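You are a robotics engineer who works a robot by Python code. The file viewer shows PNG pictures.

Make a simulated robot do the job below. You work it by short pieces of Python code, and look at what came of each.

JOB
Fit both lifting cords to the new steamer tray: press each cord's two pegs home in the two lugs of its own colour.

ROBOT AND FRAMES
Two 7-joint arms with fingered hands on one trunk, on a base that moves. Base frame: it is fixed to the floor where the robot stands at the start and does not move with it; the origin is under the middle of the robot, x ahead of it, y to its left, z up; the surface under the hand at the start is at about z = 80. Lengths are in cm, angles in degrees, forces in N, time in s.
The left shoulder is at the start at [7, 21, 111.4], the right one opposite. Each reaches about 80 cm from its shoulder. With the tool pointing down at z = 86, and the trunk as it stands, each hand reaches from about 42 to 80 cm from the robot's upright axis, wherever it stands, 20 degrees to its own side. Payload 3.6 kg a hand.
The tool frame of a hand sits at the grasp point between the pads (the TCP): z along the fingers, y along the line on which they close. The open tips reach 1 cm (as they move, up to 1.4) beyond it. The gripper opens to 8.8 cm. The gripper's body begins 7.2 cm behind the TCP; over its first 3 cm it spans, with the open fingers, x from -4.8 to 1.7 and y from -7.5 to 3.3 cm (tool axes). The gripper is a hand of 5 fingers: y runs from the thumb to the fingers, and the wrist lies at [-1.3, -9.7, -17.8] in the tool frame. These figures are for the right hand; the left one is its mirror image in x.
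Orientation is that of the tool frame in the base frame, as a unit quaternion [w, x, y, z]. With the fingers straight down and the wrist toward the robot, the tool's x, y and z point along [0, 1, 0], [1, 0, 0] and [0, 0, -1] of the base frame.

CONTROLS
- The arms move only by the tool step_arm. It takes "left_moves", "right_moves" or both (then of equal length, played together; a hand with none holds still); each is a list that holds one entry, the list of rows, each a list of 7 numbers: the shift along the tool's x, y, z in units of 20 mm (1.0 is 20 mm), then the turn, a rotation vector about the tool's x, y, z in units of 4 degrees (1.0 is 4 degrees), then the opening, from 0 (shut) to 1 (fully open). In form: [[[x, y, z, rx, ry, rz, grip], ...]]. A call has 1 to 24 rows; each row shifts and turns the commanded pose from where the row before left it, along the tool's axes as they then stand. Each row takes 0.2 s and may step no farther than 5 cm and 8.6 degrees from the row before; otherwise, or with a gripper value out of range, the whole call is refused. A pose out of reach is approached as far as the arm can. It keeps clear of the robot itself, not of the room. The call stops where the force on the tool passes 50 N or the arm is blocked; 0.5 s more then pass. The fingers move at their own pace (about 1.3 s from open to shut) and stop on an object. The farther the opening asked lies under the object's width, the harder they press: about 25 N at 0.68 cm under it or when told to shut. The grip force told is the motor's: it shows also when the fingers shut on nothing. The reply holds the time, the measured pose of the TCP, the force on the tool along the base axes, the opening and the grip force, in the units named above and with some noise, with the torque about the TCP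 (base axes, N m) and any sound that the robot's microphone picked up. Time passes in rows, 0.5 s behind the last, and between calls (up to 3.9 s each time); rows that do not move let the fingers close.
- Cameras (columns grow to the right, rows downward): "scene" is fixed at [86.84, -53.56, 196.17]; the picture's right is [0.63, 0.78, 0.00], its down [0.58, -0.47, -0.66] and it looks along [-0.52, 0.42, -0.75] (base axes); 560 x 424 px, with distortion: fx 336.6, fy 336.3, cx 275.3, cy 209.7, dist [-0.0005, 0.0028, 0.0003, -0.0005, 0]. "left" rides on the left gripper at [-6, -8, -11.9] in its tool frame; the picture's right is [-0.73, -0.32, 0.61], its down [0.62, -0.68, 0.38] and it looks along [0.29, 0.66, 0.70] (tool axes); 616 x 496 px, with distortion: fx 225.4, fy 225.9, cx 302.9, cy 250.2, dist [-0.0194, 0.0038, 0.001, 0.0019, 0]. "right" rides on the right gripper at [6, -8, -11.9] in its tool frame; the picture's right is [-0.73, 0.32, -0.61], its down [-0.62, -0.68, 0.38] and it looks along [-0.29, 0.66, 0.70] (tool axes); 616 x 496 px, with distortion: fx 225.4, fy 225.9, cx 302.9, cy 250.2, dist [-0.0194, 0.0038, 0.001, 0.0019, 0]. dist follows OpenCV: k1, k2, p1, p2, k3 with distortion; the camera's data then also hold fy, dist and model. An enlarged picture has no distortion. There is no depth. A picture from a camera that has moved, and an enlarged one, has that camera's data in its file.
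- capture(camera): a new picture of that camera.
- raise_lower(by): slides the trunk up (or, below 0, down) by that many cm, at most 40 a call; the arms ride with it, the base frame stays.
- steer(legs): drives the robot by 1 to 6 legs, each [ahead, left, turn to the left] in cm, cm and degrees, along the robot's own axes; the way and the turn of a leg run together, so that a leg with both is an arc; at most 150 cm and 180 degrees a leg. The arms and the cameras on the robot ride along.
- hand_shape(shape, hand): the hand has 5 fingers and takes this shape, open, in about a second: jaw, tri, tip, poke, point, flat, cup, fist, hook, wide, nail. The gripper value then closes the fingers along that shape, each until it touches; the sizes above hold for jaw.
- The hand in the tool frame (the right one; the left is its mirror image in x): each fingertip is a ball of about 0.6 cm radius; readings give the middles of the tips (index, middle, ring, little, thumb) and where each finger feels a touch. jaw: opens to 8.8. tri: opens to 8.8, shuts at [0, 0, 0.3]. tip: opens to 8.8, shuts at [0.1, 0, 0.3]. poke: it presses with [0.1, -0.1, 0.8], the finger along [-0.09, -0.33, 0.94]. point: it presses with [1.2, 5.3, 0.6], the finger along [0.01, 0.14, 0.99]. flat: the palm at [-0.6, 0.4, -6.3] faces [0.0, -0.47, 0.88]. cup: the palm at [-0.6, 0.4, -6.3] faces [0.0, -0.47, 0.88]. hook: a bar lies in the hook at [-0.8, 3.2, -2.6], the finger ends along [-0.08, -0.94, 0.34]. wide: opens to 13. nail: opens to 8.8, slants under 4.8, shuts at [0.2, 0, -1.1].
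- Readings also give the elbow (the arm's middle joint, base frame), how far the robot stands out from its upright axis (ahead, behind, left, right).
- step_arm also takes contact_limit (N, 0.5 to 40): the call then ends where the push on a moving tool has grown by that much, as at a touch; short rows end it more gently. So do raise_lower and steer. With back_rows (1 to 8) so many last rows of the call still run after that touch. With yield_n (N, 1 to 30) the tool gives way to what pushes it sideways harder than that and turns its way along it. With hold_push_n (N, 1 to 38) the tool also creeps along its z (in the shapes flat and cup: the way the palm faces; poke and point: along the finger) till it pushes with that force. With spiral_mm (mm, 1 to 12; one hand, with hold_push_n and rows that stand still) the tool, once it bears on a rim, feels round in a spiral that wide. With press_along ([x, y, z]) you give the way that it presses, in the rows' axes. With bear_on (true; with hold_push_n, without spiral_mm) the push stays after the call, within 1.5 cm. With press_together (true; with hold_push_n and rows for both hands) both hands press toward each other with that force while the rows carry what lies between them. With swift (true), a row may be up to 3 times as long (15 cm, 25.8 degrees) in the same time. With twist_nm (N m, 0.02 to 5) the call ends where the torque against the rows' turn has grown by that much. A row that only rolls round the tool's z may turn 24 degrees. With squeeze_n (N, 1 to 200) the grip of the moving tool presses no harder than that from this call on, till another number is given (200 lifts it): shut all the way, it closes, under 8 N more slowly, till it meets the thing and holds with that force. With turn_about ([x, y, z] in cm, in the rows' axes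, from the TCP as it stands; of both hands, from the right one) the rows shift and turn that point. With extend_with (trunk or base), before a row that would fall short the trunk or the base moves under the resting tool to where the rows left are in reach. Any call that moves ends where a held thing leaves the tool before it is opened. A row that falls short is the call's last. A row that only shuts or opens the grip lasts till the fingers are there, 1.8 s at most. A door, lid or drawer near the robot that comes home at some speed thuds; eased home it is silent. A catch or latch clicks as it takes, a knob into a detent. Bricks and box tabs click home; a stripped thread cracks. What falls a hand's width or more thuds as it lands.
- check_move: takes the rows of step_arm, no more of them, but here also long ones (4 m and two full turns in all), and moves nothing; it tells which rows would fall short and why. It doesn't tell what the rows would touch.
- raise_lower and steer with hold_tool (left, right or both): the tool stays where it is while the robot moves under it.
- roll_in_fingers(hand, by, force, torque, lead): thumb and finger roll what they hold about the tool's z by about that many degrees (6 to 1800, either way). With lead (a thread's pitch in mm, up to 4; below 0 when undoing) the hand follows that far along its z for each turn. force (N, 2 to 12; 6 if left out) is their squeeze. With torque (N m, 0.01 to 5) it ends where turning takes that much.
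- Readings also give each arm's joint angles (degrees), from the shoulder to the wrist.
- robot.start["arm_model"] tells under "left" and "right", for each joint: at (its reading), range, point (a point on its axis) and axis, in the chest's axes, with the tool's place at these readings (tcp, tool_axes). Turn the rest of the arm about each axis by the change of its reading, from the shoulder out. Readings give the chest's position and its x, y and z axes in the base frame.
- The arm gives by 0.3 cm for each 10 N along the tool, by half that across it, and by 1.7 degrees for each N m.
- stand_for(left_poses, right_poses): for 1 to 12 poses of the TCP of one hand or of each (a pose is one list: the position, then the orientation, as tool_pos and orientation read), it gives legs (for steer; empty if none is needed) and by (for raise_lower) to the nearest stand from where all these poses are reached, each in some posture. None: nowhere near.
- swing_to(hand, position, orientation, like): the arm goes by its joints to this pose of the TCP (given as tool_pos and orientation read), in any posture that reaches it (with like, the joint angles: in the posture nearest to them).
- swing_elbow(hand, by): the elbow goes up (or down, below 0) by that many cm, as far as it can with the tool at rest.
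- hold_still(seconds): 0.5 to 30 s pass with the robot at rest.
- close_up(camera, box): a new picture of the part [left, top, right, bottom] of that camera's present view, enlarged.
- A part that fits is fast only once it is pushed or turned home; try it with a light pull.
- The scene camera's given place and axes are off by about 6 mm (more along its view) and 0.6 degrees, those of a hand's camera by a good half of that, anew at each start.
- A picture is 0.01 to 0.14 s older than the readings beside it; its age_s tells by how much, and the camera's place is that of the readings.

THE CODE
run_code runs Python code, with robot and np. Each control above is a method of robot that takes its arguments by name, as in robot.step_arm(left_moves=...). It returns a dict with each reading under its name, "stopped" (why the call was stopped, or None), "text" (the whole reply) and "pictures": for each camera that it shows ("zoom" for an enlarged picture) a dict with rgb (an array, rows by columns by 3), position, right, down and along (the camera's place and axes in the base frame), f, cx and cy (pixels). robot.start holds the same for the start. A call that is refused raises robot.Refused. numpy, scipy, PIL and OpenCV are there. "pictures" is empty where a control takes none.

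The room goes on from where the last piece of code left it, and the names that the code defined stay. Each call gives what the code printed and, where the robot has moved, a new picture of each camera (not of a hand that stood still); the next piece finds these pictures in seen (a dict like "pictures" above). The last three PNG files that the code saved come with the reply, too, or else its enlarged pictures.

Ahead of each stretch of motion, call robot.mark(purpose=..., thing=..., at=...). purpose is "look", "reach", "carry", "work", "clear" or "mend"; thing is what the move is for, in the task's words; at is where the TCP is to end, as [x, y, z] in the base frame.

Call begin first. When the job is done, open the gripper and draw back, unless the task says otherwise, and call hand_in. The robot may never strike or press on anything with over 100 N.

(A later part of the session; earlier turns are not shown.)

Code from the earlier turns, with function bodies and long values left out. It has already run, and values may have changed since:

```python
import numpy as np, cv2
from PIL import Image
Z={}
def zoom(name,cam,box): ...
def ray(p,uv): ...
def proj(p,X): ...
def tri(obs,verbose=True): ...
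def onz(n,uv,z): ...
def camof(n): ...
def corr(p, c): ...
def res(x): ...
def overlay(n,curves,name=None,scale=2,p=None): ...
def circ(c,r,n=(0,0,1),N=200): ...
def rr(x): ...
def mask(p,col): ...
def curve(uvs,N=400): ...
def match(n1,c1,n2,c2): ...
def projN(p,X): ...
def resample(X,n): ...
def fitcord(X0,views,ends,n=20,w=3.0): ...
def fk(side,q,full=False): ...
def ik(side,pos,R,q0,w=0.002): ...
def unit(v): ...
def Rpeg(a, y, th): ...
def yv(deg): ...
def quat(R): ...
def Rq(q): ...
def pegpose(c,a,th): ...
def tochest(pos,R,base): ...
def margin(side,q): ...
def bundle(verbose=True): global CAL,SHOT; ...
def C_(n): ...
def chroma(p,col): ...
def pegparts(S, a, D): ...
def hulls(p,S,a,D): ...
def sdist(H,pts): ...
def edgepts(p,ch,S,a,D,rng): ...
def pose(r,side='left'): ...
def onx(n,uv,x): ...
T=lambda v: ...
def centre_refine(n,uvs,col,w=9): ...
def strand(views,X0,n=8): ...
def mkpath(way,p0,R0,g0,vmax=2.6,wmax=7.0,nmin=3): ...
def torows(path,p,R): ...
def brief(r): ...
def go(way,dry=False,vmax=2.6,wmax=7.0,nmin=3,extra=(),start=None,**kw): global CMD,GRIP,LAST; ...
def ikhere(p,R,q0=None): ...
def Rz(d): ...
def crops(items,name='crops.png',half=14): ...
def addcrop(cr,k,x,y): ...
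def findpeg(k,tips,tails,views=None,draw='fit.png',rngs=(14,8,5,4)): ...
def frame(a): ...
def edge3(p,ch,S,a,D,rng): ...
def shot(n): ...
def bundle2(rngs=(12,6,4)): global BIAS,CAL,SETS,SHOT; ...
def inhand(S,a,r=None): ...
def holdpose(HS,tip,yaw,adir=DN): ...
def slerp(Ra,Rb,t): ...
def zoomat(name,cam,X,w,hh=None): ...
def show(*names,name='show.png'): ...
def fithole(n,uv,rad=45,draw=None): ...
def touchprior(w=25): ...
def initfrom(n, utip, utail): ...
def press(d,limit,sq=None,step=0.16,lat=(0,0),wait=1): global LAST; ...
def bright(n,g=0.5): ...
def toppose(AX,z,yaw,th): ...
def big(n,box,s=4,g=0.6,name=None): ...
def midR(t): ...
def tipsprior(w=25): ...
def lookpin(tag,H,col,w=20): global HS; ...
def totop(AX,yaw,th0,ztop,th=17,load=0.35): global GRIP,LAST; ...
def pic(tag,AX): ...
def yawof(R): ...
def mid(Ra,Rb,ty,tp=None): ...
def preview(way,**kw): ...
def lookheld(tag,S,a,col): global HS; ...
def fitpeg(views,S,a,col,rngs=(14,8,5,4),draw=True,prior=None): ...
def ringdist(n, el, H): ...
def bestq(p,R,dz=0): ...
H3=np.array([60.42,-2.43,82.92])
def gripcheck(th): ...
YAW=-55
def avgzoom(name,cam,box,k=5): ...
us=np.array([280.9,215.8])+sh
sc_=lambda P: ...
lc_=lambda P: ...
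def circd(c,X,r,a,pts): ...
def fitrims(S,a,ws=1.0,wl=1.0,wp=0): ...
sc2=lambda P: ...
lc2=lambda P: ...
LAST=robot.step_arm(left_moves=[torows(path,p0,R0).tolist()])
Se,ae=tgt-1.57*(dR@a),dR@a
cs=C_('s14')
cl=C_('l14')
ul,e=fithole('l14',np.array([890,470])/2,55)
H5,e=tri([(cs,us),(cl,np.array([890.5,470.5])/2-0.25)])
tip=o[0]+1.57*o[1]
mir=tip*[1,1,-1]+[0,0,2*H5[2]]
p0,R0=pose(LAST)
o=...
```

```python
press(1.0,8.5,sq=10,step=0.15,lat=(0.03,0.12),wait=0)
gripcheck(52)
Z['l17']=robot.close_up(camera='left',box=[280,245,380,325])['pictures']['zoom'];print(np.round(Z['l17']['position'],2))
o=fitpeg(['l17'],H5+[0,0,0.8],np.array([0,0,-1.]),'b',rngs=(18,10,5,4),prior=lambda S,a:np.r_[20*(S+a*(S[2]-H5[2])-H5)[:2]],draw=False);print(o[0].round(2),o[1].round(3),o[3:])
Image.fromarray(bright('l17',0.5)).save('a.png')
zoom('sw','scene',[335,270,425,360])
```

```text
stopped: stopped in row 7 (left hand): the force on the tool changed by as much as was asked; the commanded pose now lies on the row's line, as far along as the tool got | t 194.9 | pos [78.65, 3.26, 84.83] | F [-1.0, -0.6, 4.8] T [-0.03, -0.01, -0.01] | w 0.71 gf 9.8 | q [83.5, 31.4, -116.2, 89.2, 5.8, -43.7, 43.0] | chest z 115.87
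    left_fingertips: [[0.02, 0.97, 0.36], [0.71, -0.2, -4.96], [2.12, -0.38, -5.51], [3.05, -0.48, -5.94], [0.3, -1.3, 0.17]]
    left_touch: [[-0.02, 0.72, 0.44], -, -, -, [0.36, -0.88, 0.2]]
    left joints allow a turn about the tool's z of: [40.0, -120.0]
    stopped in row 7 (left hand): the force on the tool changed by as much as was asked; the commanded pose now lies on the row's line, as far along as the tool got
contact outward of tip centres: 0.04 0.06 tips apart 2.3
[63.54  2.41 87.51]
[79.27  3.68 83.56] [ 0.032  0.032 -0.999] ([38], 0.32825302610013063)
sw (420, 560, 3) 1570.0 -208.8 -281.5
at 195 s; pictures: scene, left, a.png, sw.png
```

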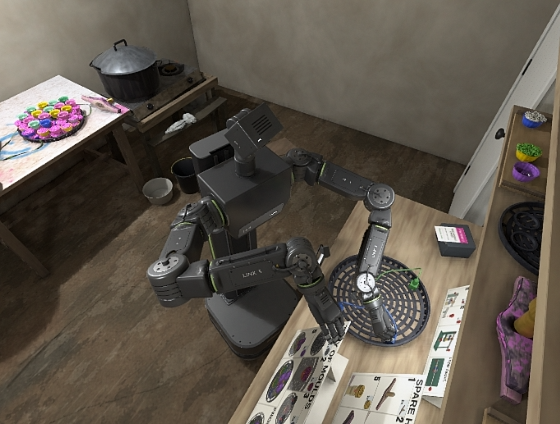

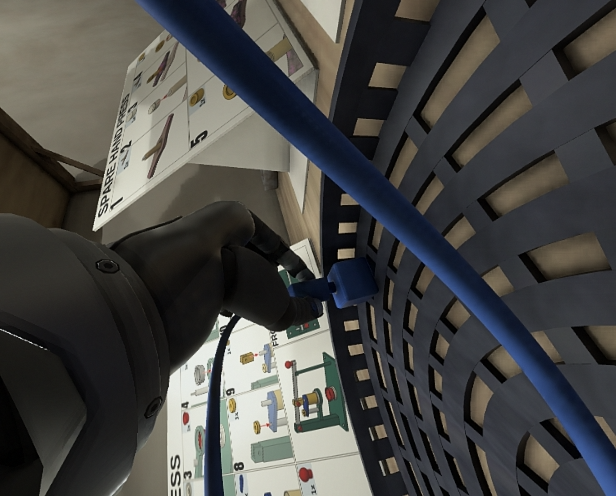

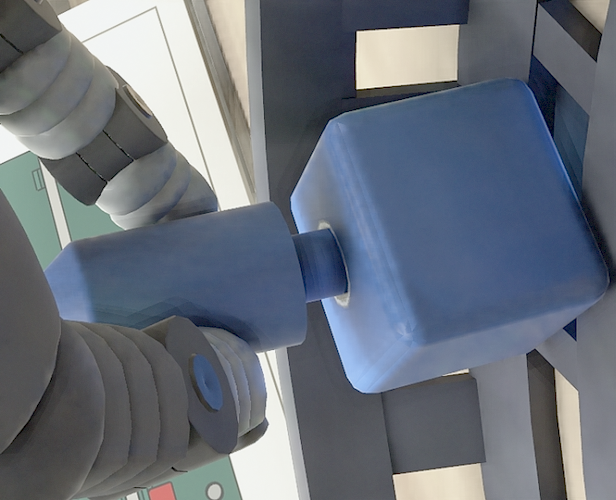

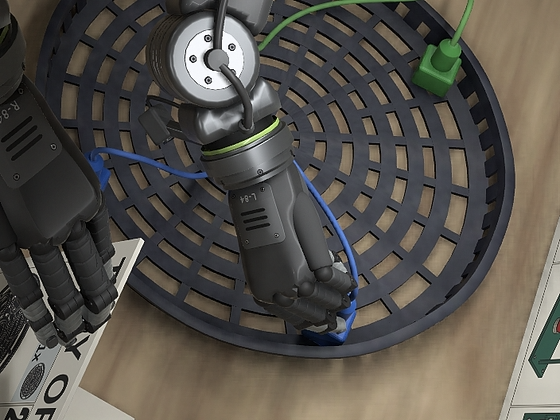

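```python
AX=np.array([79.03,3.68,82.9])
p0,R0=pose(LAST);pt,Rt=toppose(AX,86.56+0.9,YAW,17)
txt=robot.check_move(left_moves=[torows(mkpath([(pt,Rt,0.2)],p0,R0,0.2,1.2,6.5),p0,R0).tolist()])['text'];print(txt)
print('theta now',np.degrees(np.arccos(-R0[2,2])).round(1),'yaw',yawof(R0))
if 'every row is in reach' in txt:
    totop(AX,YAW,54,86.56,load=0.15)
    pic('t3',AX)
    p0,R0=pose(LAST);T_=[p0+R0@np.array(t) for t in LAST['left_fingertips'][::4]]
    o=fitpeg(['lt3'],AX+[0,0,0.66],np.array([0,0,-1.]),'b',rngs=(18,10,5,4),prior=lambda S,a:np.r_[20*(S+a*(S[2]-AX[2])-AX)[:2]]);print(o[0].round(2),o[1].round(3),o[3:])
    top=o[0]-3.0*o[1];print('top',top.round(2),'tips mid - top',(np.mean(T_,0)-top).round(2))
```

```text
every row is in reach
left fingertips at the last pose, as now bent (base frame): [[79.8, 3.0, 87.3], [78.4, 3.5, 92.6], [79.2, 4.3, 93.5], [79.9, 4.9, 94.2], [78.6, 5.0, 87.6]]
theta now 50.2 yaw -54.77583336914656
stopped: None | t 199.3 | pos [79.25, 3.7, 87.85] | F [-0.2, -0.5, 0.3] T [0.0, -0.02, 0.0] | w 0.41 gf 6.7 | q [94.0, 30.7, -117.7, 74.1, 91.8, -26.8, -13.8] | chest z 116.01
    left_fingertips: [[-0.14, 0.62, 0.32], [0.69, -0.32, -4.47], [2.13, -0.59, -5.09], [3.01, -0.71, -5.55], [-0.05, -0.76, 0.26]]
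    left joints allow a turn about the tool's z of: [0.0, 0.0]
tips [[79.57  3.17 87.5 ]
 [78.84  4.34 87.59]] mid-axis [0.17 0.07 4.65]
[79.03  3.86 83.57] [ 0.015  0.001 -1.   ] ([33], 0.34674262269264283)
top [78.99  3.86 86.57] tips mid - top [ 0.22 -0.1   0.98]
at 199 s; pictures: scene, left, show.png, fit.png
```

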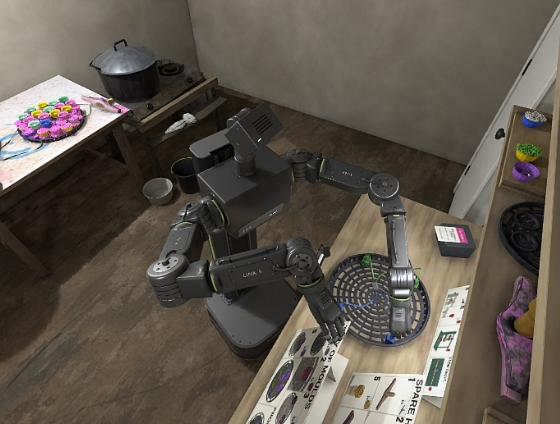

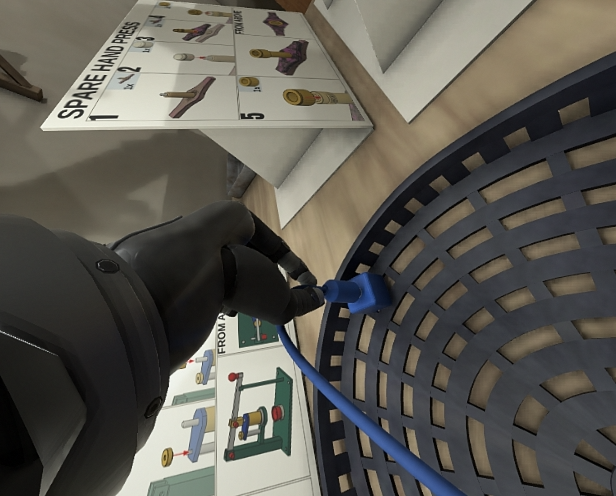

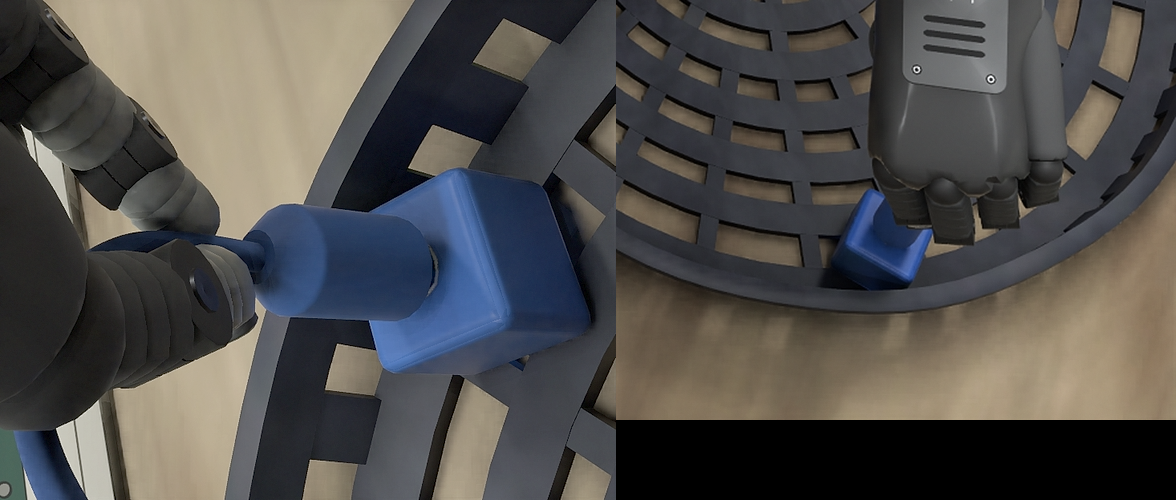

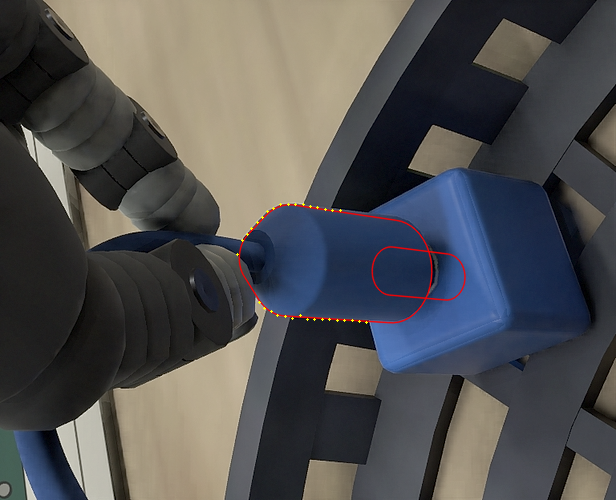

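```python
p0,R0=pose(LAST)
txt=robot.check_move(left_moves=[torows([(p0-[0,0,z],R0,0) for z in (1,2,3.4)],p0,R0).tolist()])['text'];print(txt)
if 'every row is in reach' in txt:
    robot.mark(purpose='work',thing='blue peg',at=[79.1,3.8,86.5])
    GRIP=0.0
    press(3.6,30,sq=16,lat=(-0.17,0.06),step=0.18,wait=0)
    pic('t4',AX)
```

```text
every row is in reach
left fingertips at the last pose, as now bent (base frame): [[79.4, 3.3, 84.1], [78.4, 3.6, 88.9], [79.2, 4.5, 89.9], [79.8, 5.1, 90.6], [78.6, 4.4, 84.2]]
stopped: stopped in row 17 (left hand): the force on the tool changed by as much as was asked; the commanded pose now lies on the row's line, as far along as the tool got | t 203.2 | pos [79.27, 3.59, 86.9] | F [0.5, 0.2, 9.1] T [0.0, -0.01, 0.01] | w 0.24 gf 15.1 | q [92.2, 30.3, -116.9, 73.1, 90.0, -25.6, -13.3] | chest z 116.0
    left_fingertips: [[-0.14, 0.62, 0.32], [0.69, -0.19, -4.87], [2.09, -0.39, -5.4], [3.14, -0.46, -5.92], [0.06, -0.74, 0.19]]
    left joints allow a turn about the tool's z of: [0.0, 0.0]
    heard: snap
    stopped in row 17 (left hand): the force on the tool changed by as much as was asked; the commanded pose now lies on the row's line, as far along as the tool got
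at 203 s; pictures: scene, left, show.png
```

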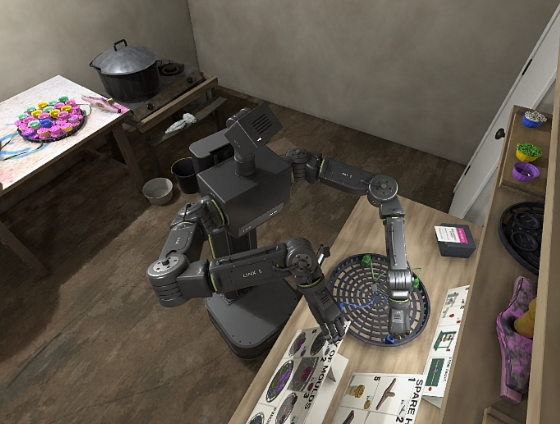

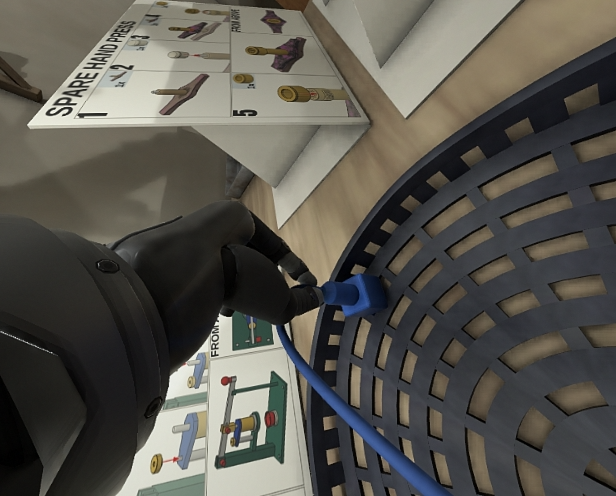

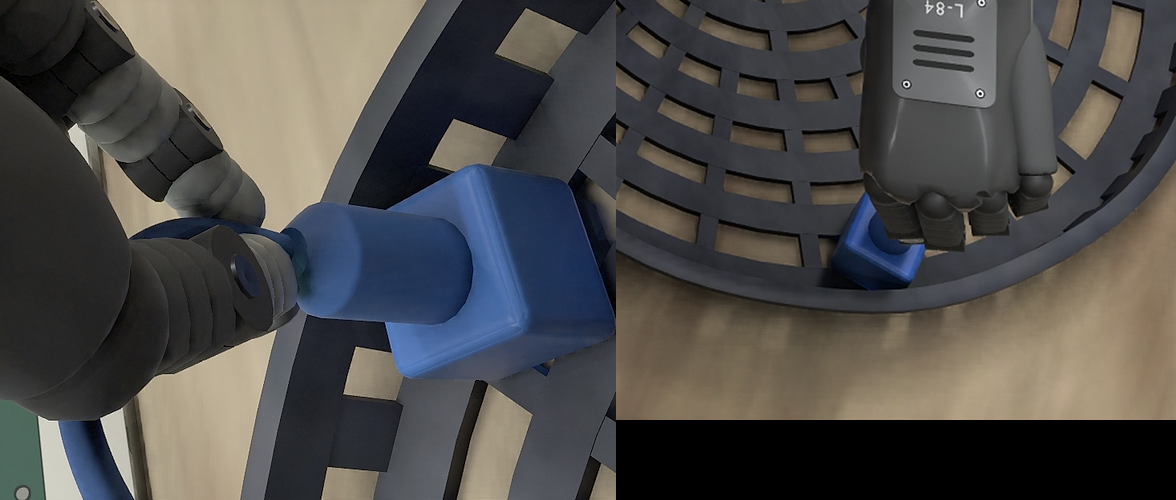

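```python
p0,R0=pose(LAST);h=yv(YAW+90)
pe=np.array([68,14,104.])
way=[(p0+[0,0,0.4],R0,0.2),(p0+[0,0,2.0]-0.6*h,R0,0.36),(p0+[0,0,5.5]-1.5*h,R0,0.42),(p0+[0,0,10]-2.6*h+[0,1.0,0],R0,0.7),(pe,R0,1.0)]
path=mkpath(way,p0,R0,0.0,1.9,7.0)
txt=robot.check_move(left_moves=[torows(path,p0,R0).tolist()])['text'];print(len(path),txt)
if 'every row is in reach' in txt:
    robot.mark(purpose='clear',thing='blue cord',at=pe.tolist())
    go(way,vmax=1.9,squeeze_n=11)
    zoom('sw','scene',[320,240,440,360])
```

```text
17 every row is in reach
left fingertips at the last pose, as now bent (base frame): [[68.4, 13.5, 103.3], [67.3, 13.8, 108.5], [68.1, 14.6, 109.5], [68.7, 15.2, 110.2], [67.7, 14.6, 103.4]]
stopped: None | t 207.1 | pos [68.18, 14.3, 103.64] | F [0.0, -0.3, 0.3] T [0.01, -0.02, -0.02] | w 8.59 gf 0.0 | q [117.0, 62.2, -115.0, 107.1, 94.1, -45.5, -15.9] | chest z 116.16
    left_fingertips: [[0.06, 4.89, 0.22], [0.72, -0.3, -4.02], [2.08, -0.57, -4.62], [3.03, -0.7, -5.24], [0.0, -5.03, 0.17]]
    left joints allow a turn about the tool's z of: [80.0, -130.0]
err [ 0.18  0.3  -0.36] [-0.   0.1  0. ]
sw (420, 560, 3) 1177.2 -86.6 -106.1
at 207 s; pictures: scene, left, sw.png
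```

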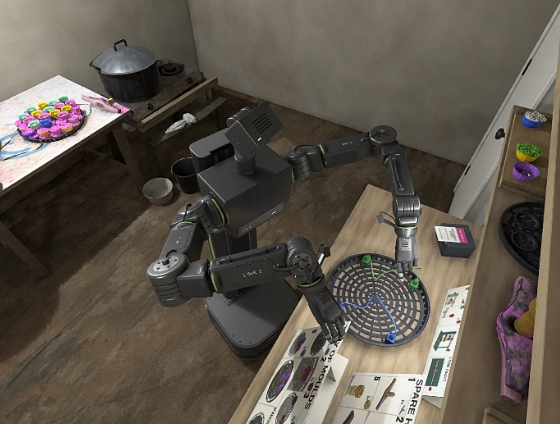

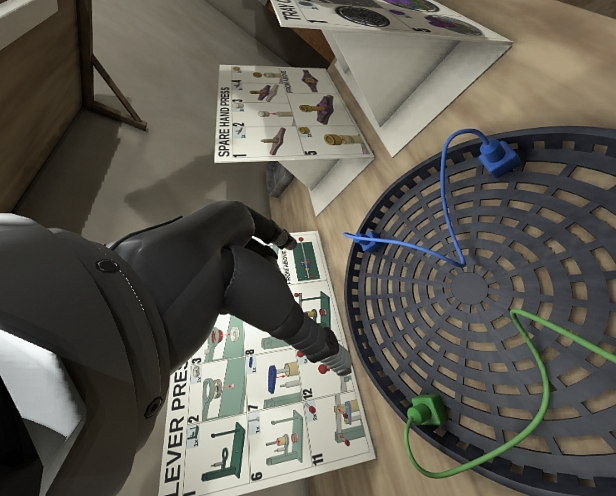

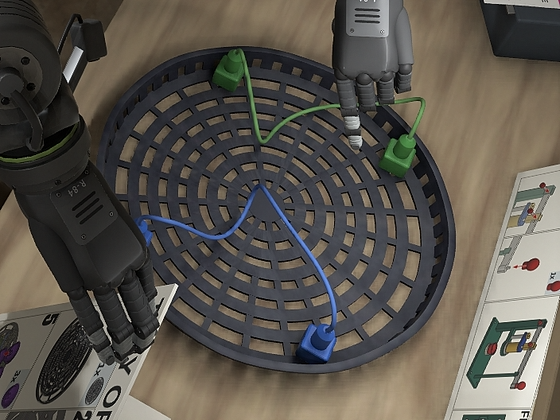

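```python
G1=np.array([53.07,20.4,82.92]);G2=np.array([72.3,26.9,82.92])
zoomat('lA','left',H3+[0,0,1],34);zoomat('lB','left',H5+[0,0,1],30);zoomat('lC','left',G2+[0,0,1],34)
zoomat('sA','scene',G1+[0,0,1],16,12);zoomat('sB','scene',G2+[0,0,1],16,12);zoomat('sC','scene',H5+[0,0,1],16,12)
Image.fromarray(np.hstack([bright(n,0.7) for n in ('lA','lB','lC')])).save('a.png')
Image.fromarray(np.hstack([bright(n,0.7) for n in ('sA','sB','sC')])).save('b.png')
s0=robot.start['pictures']['scene']['rgb'];s1=robot.capture(camera='scene')['pictures']['scene']['rgb']
Image.fromarray(cv2.resize(np.hstack([s0[180:,230:],s1[180:,230:]]),None,fx=2.4,fy=2.4,interpolation=cv2.INTER_CUBIC)).save('c.png')
```

```text
at 207 s; pictures: a.png, b.png, c.png
```

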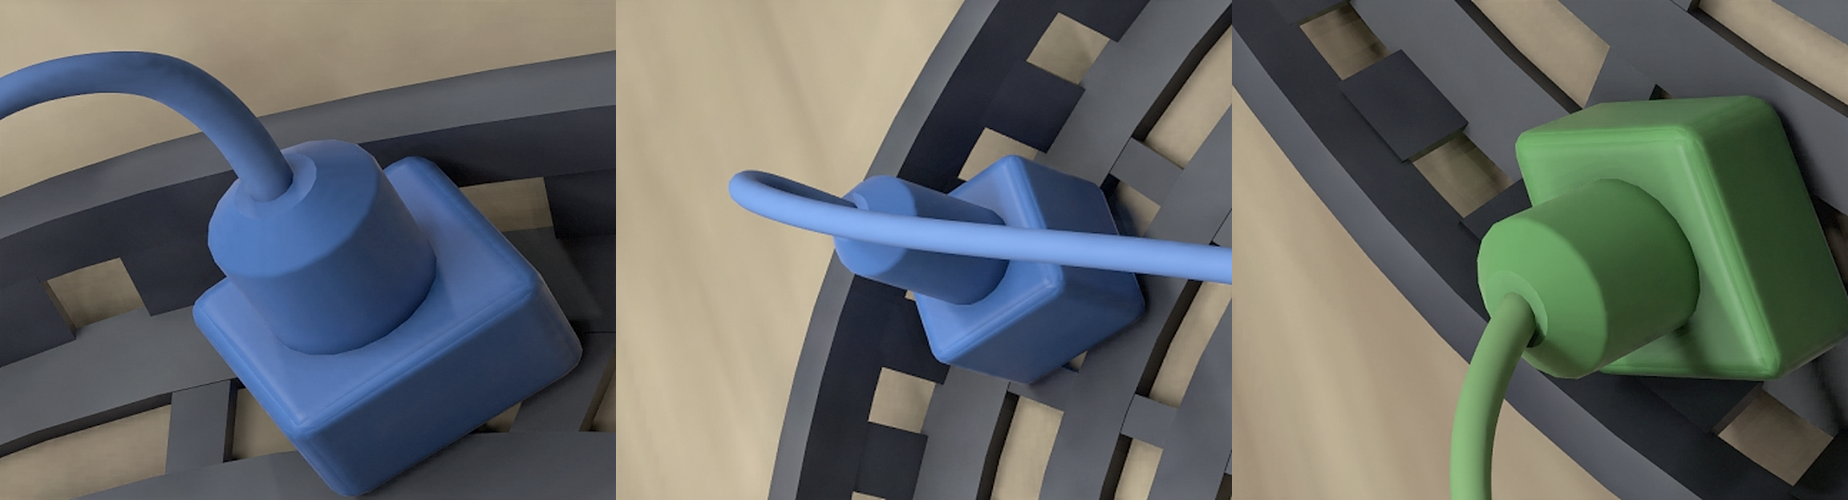

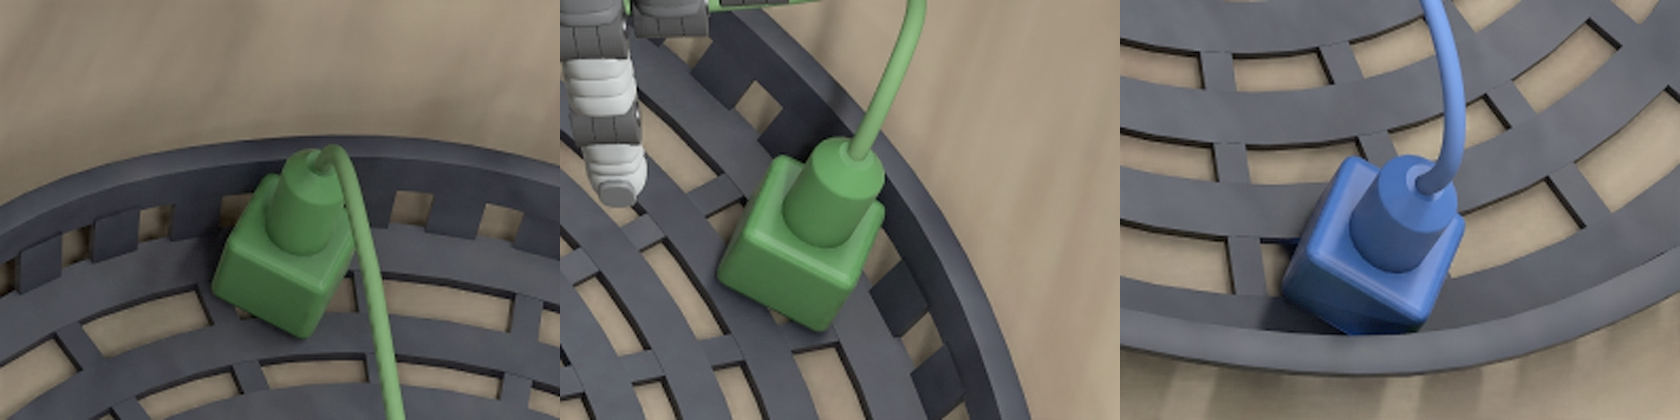

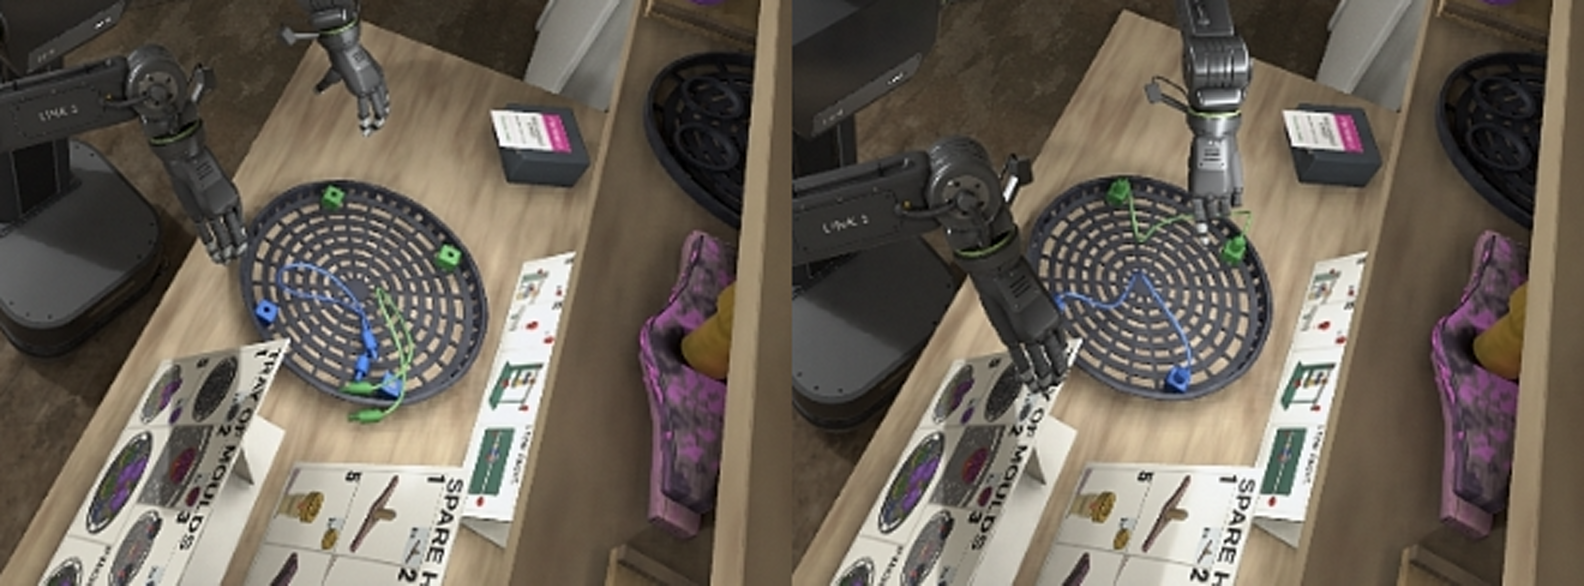

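Request:
hand_in()

```text
Handed in.
```

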